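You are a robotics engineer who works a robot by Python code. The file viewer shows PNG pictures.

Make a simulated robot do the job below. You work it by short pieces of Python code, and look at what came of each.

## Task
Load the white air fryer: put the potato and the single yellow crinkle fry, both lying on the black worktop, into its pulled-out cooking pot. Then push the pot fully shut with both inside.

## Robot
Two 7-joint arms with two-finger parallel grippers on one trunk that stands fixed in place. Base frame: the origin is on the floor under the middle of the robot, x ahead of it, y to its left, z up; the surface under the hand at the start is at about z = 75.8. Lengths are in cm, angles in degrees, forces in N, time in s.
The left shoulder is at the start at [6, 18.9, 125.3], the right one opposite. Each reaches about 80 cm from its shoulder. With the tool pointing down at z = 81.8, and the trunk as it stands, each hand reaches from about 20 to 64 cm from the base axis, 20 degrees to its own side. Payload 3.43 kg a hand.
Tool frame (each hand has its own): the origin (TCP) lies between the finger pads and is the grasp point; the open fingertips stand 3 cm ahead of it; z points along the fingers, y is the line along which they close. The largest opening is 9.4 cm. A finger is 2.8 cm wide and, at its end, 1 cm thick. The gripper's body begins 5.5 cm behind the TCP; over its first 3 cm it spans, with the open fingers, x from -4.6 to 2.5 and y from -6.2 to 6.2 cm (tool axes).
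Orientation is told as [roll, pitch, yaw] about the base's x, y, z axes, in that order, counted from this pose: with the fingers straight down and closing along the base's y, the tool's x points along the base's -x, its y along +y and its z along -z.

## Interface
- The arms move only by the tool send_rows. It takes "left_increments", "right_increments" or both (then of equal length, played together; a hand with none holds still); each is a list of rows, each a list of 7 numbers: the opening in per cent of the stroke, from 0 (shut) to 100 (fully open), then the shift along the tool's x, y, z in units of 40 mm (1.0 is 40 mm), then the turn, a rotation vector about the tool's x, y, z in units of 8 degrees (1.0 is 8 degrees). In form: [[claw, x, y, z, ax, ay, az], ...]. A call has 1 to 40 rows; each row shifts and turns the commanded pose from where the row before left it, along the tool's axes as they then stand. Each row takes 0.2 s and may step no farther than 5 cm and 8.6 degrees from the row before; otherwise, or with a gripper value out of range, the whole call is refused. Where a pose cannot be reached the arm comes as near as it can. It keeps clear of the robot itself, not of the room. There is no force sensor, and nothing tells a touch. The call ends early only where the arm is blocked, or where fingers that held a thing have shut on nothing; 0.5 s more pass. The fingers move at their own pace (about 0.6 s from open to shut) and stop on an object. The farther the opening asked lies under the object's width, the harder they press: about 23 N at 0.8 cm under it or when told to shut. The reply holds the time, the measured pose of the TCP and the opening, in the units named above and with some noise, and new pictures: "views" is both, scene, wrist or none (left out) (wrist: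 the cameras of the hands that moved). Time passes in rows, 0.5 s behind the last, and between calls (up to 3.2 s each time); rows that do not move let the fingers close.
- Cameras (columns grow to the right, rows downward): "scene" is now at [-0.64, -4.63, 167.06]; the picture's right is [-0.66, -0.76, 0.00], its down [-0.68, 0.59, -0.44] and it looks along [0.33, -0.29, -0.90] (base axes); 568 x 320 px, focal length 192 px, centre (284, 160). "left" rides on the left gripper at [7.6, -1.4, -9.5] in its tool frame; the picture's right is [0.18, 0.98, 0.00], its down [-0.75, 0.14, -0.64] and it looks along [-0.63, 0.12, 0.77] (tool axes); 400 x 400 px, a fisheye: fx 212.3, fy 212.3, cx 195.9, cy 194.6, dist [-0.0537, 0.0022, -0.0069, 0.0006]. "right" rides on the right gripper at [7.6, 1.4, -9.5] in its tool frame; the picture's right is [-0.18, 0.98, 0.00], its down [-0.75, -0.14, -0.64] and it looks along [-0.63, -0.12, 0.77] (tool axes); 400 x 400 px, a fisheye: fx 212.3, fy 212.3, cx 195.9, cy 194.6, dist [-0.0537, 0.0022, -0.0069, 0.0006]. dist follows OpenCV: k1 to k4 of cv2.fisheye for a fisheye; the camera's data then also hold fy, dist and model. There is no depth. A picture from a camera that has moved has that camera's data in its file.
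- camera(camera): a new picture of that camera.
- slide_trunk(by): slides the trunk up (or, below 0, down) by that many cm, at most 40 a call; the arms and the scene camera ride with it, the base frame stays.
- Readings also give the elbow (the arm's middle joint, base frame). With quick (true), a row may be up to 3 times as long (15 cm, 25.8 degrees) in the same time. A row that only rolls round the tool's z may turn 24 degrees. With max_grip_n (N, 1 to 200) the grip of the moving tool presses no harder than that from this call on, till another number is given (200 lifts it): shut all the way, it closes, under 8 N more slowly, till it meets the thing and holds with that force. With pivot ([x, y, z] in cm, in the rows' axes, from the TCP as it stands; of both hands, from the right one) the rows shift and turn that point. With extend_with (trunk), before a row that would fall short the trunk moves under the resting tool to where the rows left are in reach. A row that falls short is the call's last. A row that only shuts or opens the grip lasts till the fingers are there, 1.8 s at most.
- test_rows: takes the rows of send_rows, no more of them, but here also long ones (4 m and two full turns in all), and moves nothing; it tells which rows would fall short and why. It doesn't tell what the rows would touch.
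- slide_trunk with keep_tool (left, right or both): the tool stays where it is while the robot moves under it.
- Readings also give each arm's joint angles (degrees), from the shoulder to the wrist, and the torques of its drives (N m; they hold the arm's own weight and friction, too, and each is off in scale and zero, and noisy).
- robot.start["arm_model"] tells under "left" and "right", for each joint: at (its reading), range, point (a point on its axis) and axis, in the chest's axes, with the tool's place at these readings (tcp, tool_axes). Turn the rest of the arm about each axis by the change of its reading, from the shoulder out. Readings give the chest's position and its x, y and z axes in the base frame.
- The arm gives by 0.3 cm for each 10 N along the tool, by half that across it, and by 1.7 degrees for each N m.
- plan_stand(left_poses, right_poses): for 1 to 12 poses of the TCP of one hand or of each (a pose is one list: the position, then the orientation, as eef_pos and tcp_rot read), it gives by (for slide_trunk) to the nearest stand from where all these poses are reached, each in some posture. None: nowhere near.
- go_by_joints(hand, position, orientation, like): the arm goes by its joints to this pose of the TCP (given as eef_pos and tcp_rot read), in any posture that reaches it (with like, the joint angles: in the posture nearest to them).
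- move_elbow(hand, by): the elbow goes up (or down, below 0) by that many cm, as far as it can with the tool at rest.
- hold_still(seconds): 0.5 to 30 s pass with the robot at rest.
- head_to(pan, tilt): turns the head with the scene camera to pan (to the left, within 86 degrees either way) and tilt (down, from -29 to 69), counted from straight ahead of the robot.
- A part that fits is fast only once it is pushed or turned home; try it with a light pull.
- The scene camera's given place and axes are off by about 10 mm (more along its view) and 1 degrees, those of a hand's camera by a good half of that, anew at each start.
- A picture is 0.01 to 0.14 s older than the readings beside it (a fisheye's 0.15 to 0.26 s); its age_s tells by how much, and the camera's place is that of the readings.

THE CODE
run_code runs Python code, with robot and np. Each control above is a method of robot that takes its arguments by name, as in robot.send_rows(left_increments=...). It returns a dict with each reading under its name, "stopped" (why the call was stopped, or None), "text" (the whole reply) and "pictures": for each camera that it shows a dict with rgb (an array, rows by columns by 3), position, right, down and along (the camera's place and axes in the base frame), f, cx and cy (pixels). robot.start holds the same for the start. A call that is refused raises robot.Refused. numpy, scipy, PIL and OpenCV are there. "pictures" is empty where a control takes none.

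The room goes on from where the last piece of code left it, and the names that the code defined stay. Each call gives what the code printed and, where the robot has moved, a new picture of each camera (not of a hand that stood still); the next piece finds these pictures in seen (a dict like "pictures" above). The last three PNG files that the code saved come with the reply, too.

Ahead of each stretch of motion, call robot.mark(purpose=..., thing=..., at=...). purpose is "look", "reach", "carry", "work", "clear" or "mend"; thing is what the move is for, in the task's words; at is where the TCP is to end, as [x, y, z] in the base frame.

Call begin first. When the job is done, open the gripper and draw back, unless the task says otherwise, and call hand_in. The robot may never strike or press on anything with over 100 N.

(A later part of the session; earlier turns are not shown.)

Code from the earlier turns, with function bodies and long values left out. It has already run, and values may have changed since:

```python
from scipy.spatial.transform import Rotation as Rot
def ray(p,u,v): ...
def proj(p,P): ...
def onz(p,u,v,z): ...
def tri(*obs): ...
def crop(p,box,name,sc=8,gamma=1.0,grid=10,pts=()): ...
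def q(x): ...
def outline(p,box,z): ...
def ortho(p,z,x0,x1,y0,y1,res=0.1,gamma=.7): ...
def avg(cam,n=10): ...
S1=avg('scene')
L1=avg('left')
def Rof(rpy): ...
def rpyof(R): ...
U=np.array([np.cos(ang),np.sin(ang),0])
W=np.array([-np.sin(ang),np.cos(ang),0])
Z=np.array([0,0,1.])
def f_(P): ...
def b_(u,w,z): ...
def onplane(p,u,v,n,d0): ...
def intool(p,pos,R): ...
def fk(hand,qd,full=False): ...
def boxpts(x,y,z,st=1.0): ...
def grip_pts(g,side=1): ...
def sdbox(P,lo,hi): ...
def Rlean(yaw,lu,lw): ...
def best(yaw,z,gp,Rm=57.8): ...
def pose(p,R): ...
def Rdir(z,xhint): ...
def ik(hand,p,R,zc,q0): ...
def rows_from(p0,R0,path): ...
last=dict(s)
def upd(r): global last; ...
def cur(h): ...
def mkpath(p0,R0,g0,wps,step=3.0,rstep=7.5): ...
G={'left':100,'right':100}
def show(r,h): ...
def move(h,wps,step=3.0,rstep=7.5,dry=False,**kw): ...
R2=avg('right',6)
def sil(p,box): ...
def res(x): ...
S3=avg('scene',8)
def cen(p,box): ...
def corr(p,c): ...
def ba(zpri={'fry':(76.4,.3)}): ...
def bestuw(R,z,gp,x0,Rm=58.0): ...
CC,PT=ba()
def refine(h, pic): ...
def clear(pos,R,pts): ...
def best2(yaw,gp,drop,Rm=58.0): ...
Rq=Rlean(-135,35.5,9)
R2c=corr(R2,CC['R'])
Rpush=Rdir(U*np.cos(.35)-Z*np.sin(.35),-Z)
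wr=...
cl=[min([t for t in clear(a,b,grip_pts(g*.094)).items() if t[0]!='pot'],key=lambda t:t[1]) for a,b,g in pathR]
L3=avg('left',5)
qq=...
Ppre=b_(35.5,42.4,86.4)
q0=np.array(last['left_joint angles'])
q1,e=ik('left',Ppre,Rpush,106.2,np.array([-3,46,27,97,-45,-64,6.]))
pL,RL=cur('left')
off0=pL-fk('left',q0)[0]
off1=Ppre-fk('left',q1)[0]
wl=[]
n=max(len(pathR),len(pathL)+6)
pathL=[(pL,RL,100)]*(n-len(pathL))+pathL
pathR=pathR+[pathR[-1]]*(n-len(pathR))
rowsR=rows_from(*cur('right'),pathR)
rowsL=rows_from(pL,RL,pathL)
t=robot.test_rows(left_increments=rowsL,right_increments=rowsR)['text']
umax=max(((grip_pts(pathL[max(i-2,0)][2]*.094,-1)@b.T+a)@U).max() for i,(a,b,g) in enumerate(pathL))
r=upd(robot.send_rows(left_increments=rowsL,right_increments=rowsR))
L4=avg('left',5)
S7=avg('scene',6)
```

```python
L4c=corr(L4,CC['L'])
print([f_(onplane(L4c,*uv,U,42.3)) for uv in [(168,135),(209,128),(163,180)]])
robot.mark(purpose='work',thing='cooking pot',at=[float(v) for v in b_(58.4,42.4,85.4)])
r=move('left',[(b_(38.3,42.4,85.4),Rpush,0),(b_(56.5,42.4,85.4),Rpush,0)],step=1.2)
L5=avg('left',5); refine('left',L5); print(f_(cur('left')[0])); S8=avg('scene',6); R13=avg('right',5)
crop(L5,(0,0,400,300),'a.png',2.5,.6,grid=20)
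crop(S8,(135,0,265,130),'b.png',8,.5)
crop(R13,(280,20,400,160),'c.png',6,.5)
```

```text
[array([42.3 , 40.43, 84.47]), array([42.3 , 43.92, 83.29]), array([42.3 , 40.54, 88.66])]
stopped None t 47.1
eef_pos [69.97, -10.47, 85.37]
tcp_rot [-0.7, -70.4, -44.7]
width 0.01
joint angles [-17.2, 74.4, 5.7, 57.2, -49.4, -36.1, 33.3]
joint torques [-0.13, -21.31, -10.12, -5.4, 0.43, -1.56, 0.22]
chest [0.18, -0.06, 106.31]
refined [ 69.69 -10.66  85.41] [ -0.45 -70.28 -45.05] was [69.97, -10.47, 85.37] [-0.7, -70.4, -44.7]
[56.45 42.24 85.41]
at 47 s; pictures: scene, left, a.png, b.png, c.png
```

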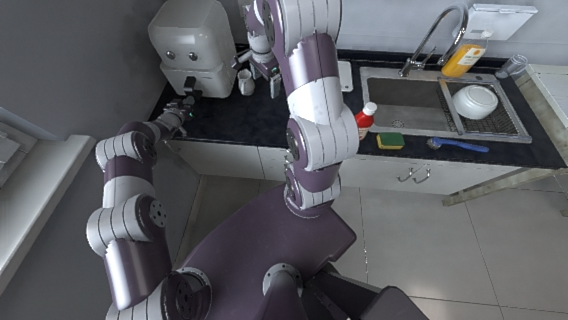

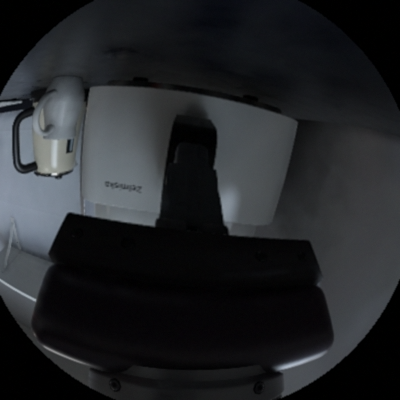

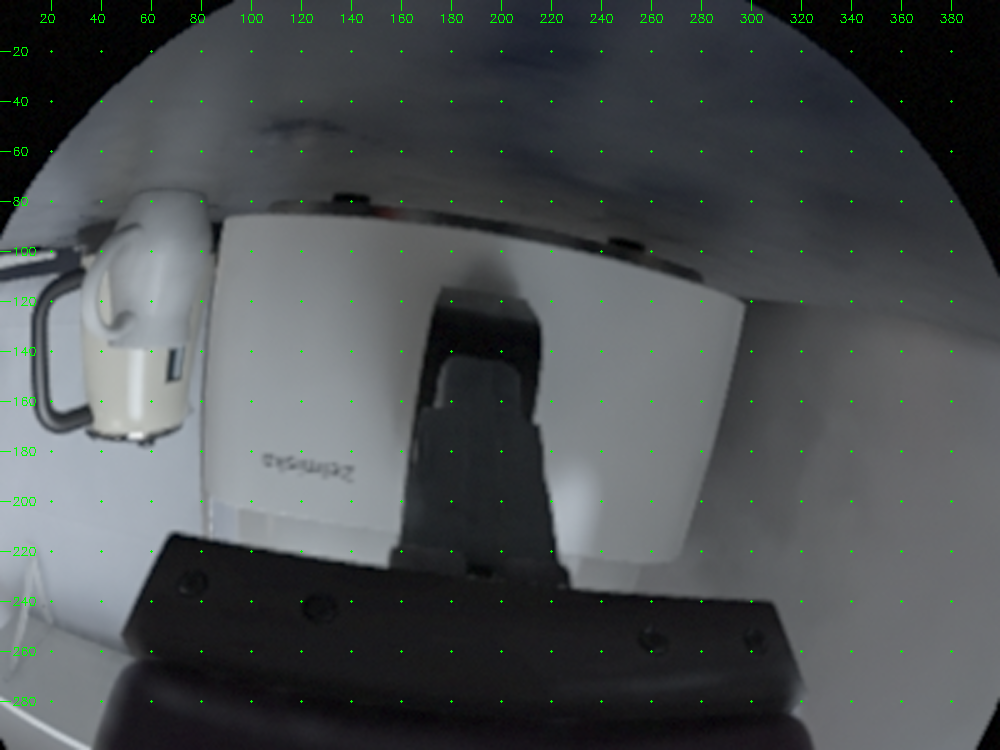

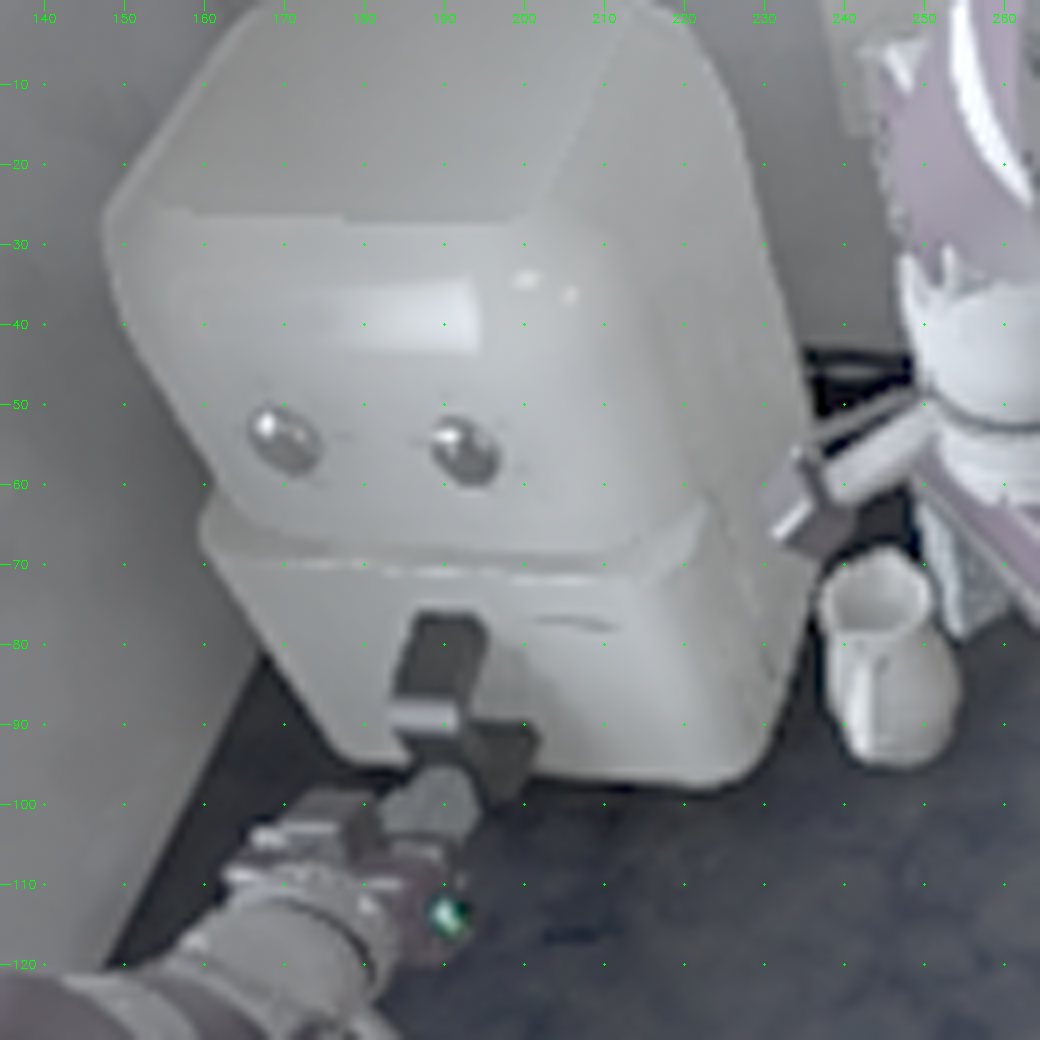

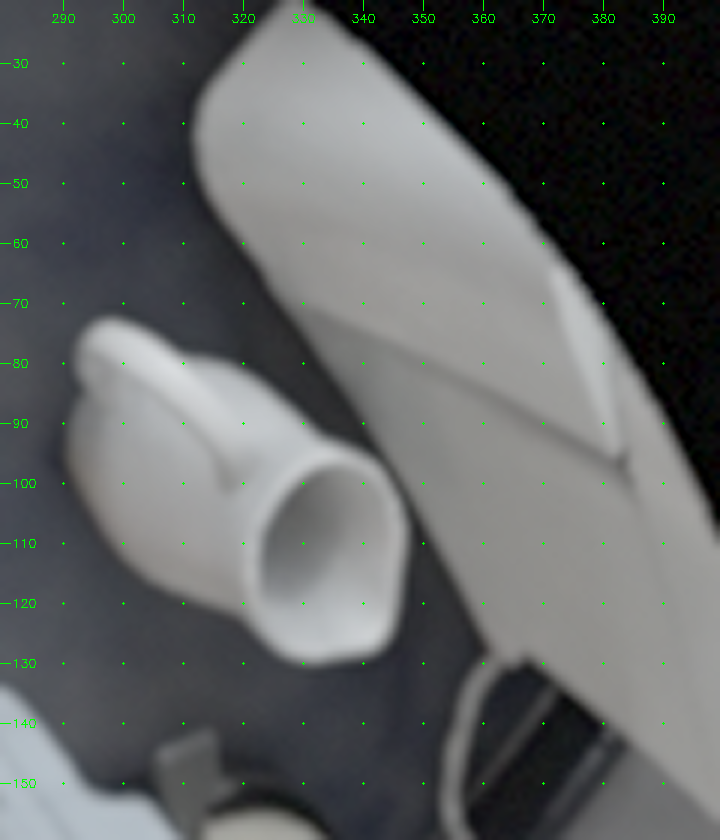

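```python
Sc=corr(S8,CC['S']);Rc=corr(R13,CC['R'])
print(f_(onz(Sc,200,71.3,92.8)),f_(onz(Sc,200,69,92.8)),f_(onplane(Rc,382,96,W,28.8)),f_(onplane(Rc,384.5,101,W,28.8)))
def pushU(d,n):
    R=cur('left')[1]; v=R.T@U*d/n/4
    r=upd(robot.send_rows(left_increments=[[0]+[float(x) for x in v]+[0,0,0]]*n)); show(r,'left'); return r
r=pushU(1.4,4)
L6=avg('left',6); refine('left',L6); print(f_(cur('left')[0])); S9=avg('scene',6); R14=avg('right',6)
crop(L6,(0,0,400,300),'a.png',2.5,.6,grid=20)
crop(S9,(135,0,265,130),'b.png',8,.5)
crop(R14,(280,20,400,160),'c.png',6,.5)
```

```text
[66.52 37.33 92.8 ] [67.87 37.73 92.8 ] [72.76 28.8  93.01] [73.7  28.8  93.22]
stopped None t 48.3
eef_pos [70.66, -11.43, 85.5]
tcp_rot [-0.7, -70.4, -44.9]
width 0.01
joint angles [-17.9, 77.8, 3.0, 53.0, -52.3, -33.6, 37.5]
joint torques [0.06, -21.1, -9.21, -5.18, 0.47, -1.39, 0.11]
chest [0.18, -0.07, 106.32]
refined [ 70.71 -11.68  85.52] [ -0.6  -70.23 -44.96] was [70.66, -11.43, 85.5] [-0.7, -70.4, -44.9]
[57.89 42.25 85.52]
at 49 s; pictures: scene, left, a.png, b.png, c.png
```

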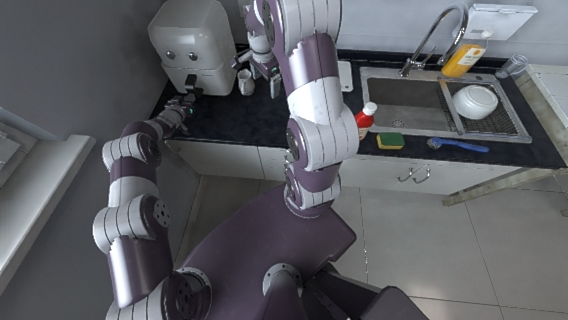

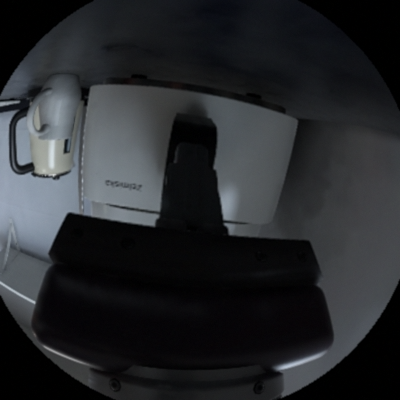

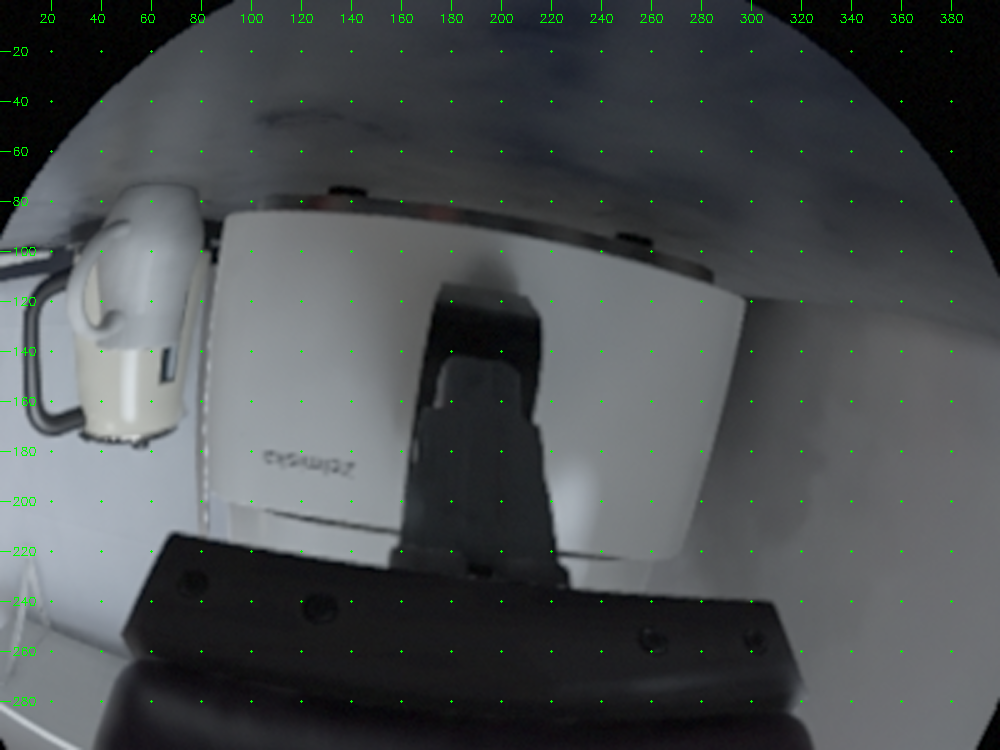

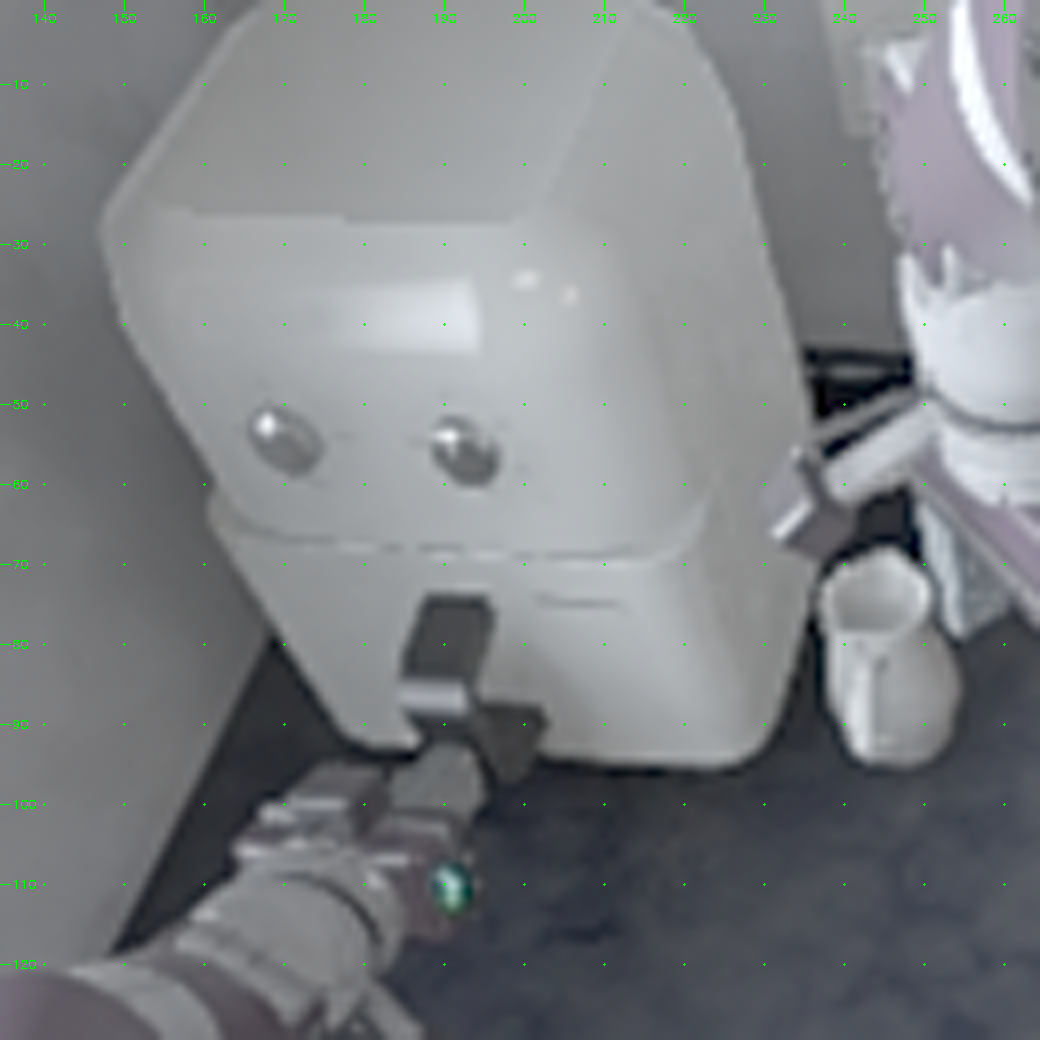

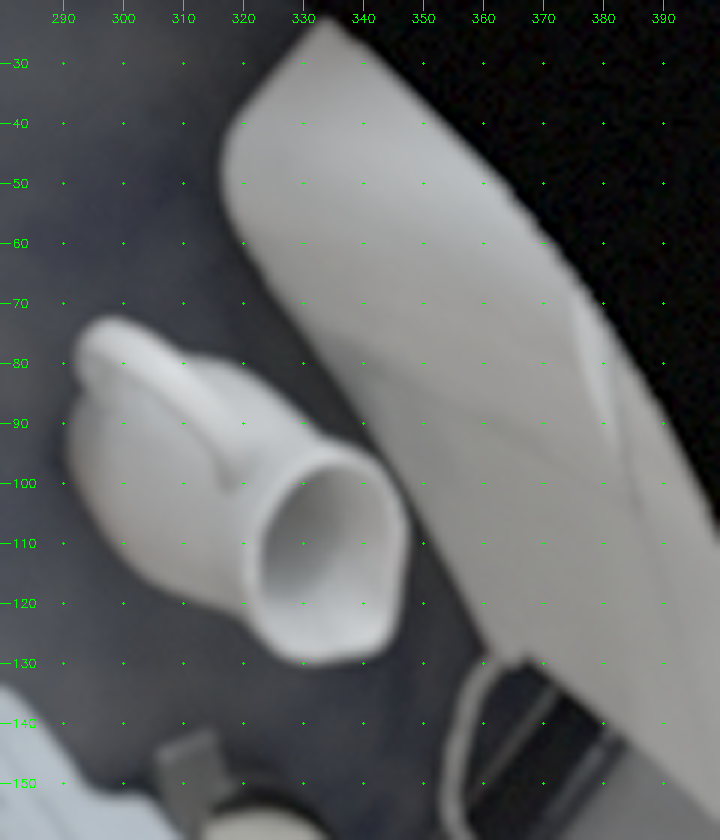

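```python
r=pushU(0.5,3)
L7=avg('left',6); refine('left',L7); print(f_(cur('left')[0])); S10=avg('scene',6); R15=avg('right',6)
crop(L7,(0,0,400,300),'a.png',2.5,.6,grid=20)
crop(S10,(135,0,265,130),'b.png',8,.5)
crop(R15,(280,20,400,160),'c.png',6,.5)
```

```text
stopped None t 49.8
eef_pos [70.71, -11.43, 85.48]
tcp_rot [-1.0, -70.3, -44.5]
width 0.01
joint angles [-18.0, 78.7, 2.4, 52.1, -53.4, -33.0, 38.8]
joint torques [-3.26, -22.79, -12.13, -8.2, 1.01, -2.1, 0.23]
chest [0.02, 0.1, 106.25]
refined [ 70.82 -11.47  85.49] [ -0.66 -70.05 -44.82] was [70.71, -11.43, 85.48] [-1.0, -70.3, -44.5]
[57.82 42.47 85.49]
at 50 s; pictures: scene, a.png, b.png, c.png
```

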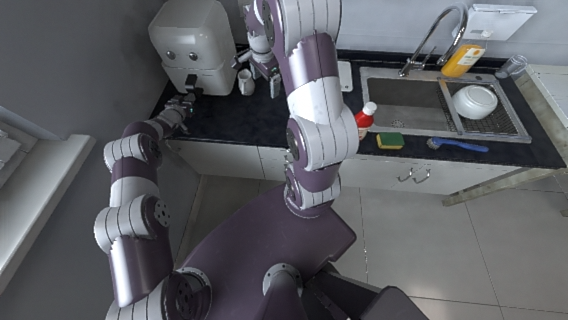

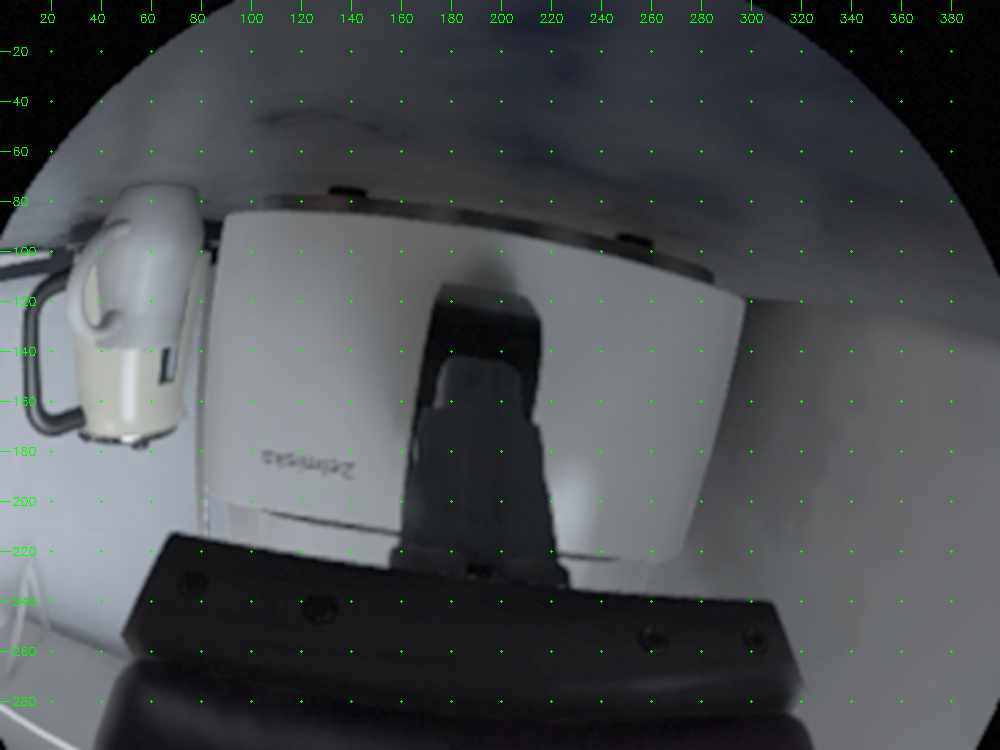

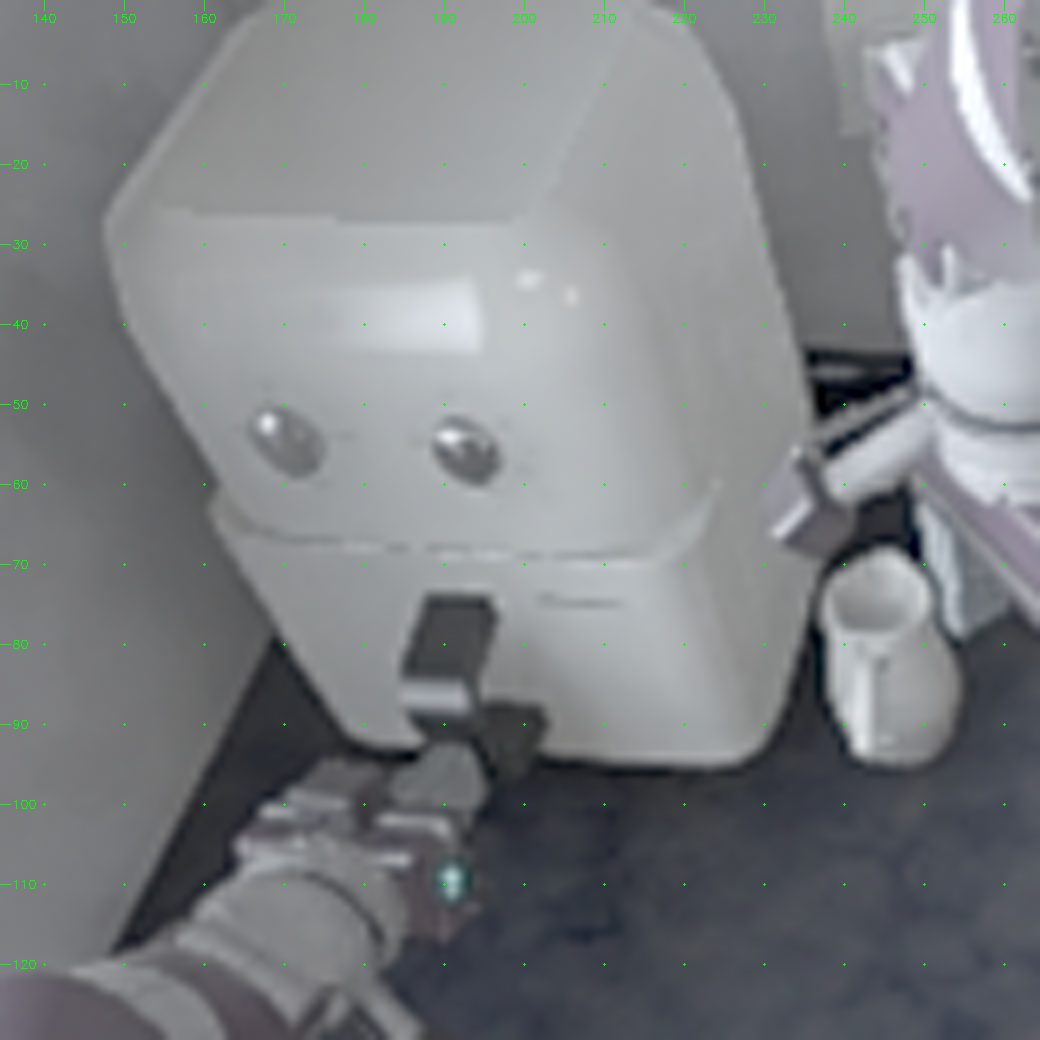

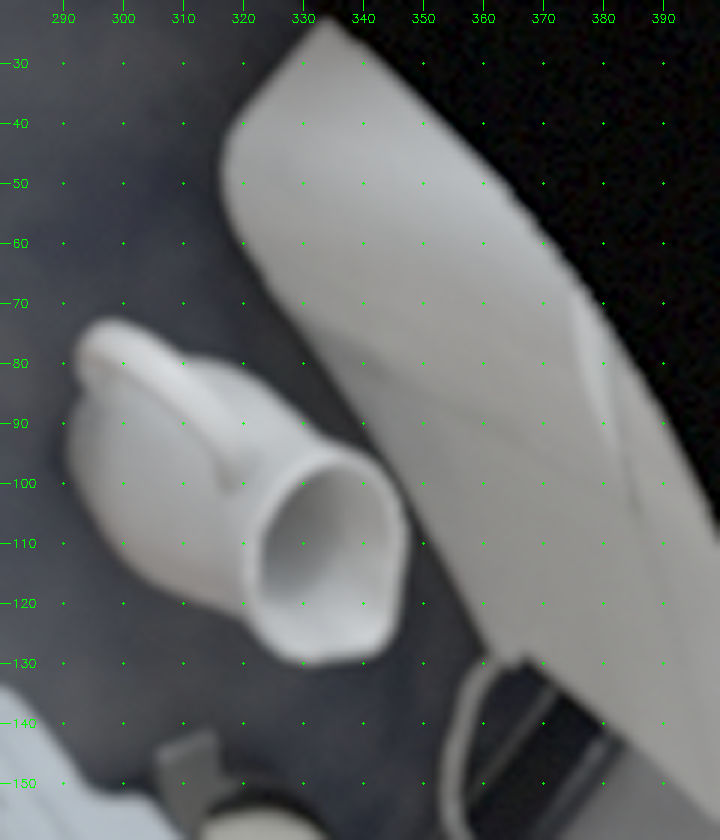

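```python
Pe=b_(43,42,89)
robot.mark(purpose='clear',thing='cooking pot',at=[float(v) for v in Pe])
r=move('left',[(b_(54,42.4,85.8),Rpush,0),(Pe,Rpush,100)],step=2.5)
S11=avg('scene',6); R16=avg('right',6); L8=avg('left',4)
crop(L8,(0,0,400,300),'a.png',2.5,.6,grid=0)
crop(S11,(120,0,400,170),'b.png',4,.6,grid=0)
crop(R16,(280,20,400,160),'c.png',6,.5)
```

```text
stopped None t 52.0
eef_pos [60.44, -1.47, 88.95]
tcp_rot [0.3, -70.4, -45.7]
width 9.39
joint angles [-9.1, 47.3, 21.3, 88.9, -44.1, -53.2, 16.2]
joint torques [0.13, -16.91, -8.2, -3.6, 0.11, -1.57, 0.25]
chest [0.2, -0.14, 106.35]
at 52 s; pictures: scene, left, a.png, b.png, c.png
```

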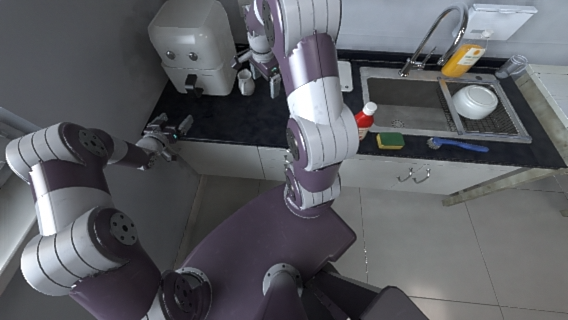

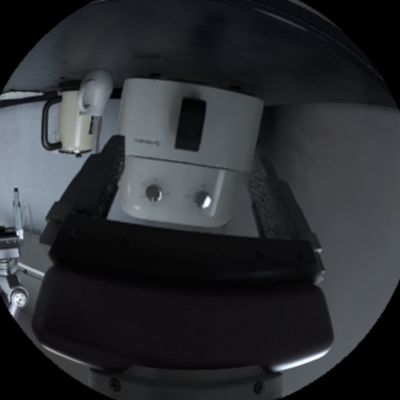

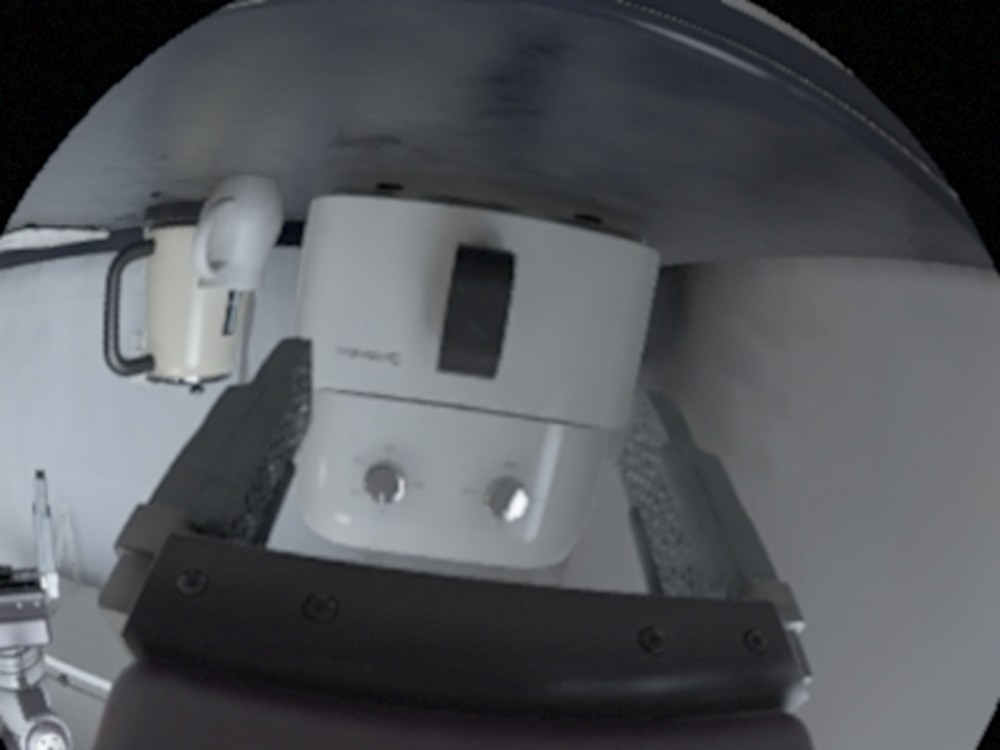

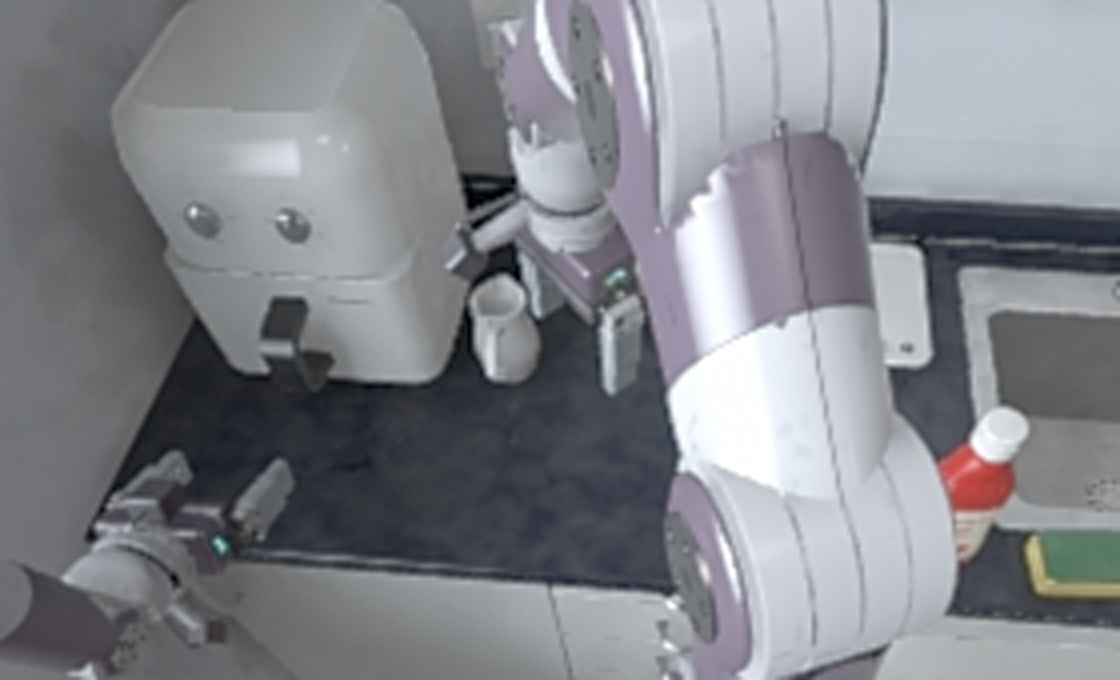

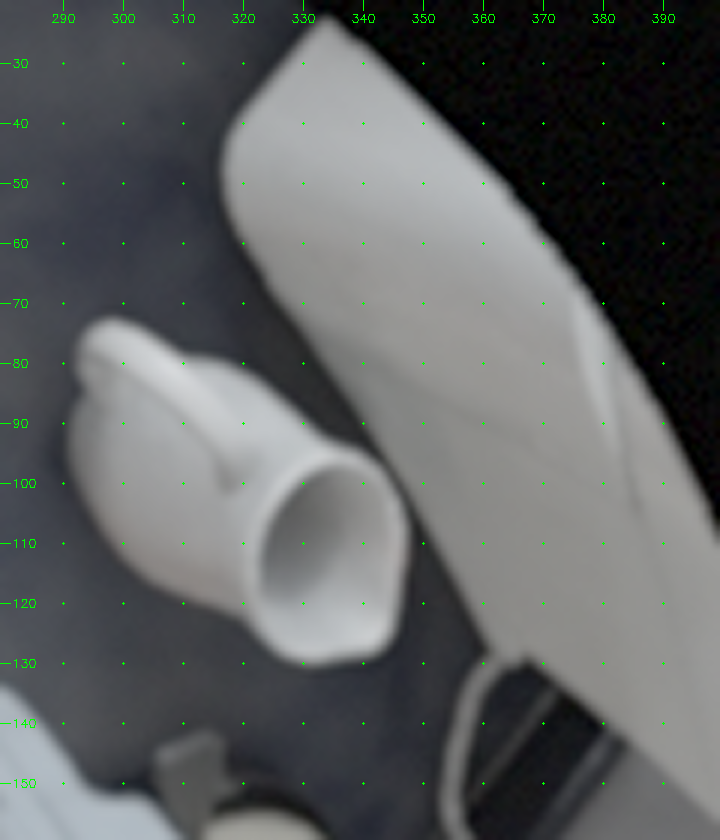

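Request:
hand_in()

```text
Handed in.
```

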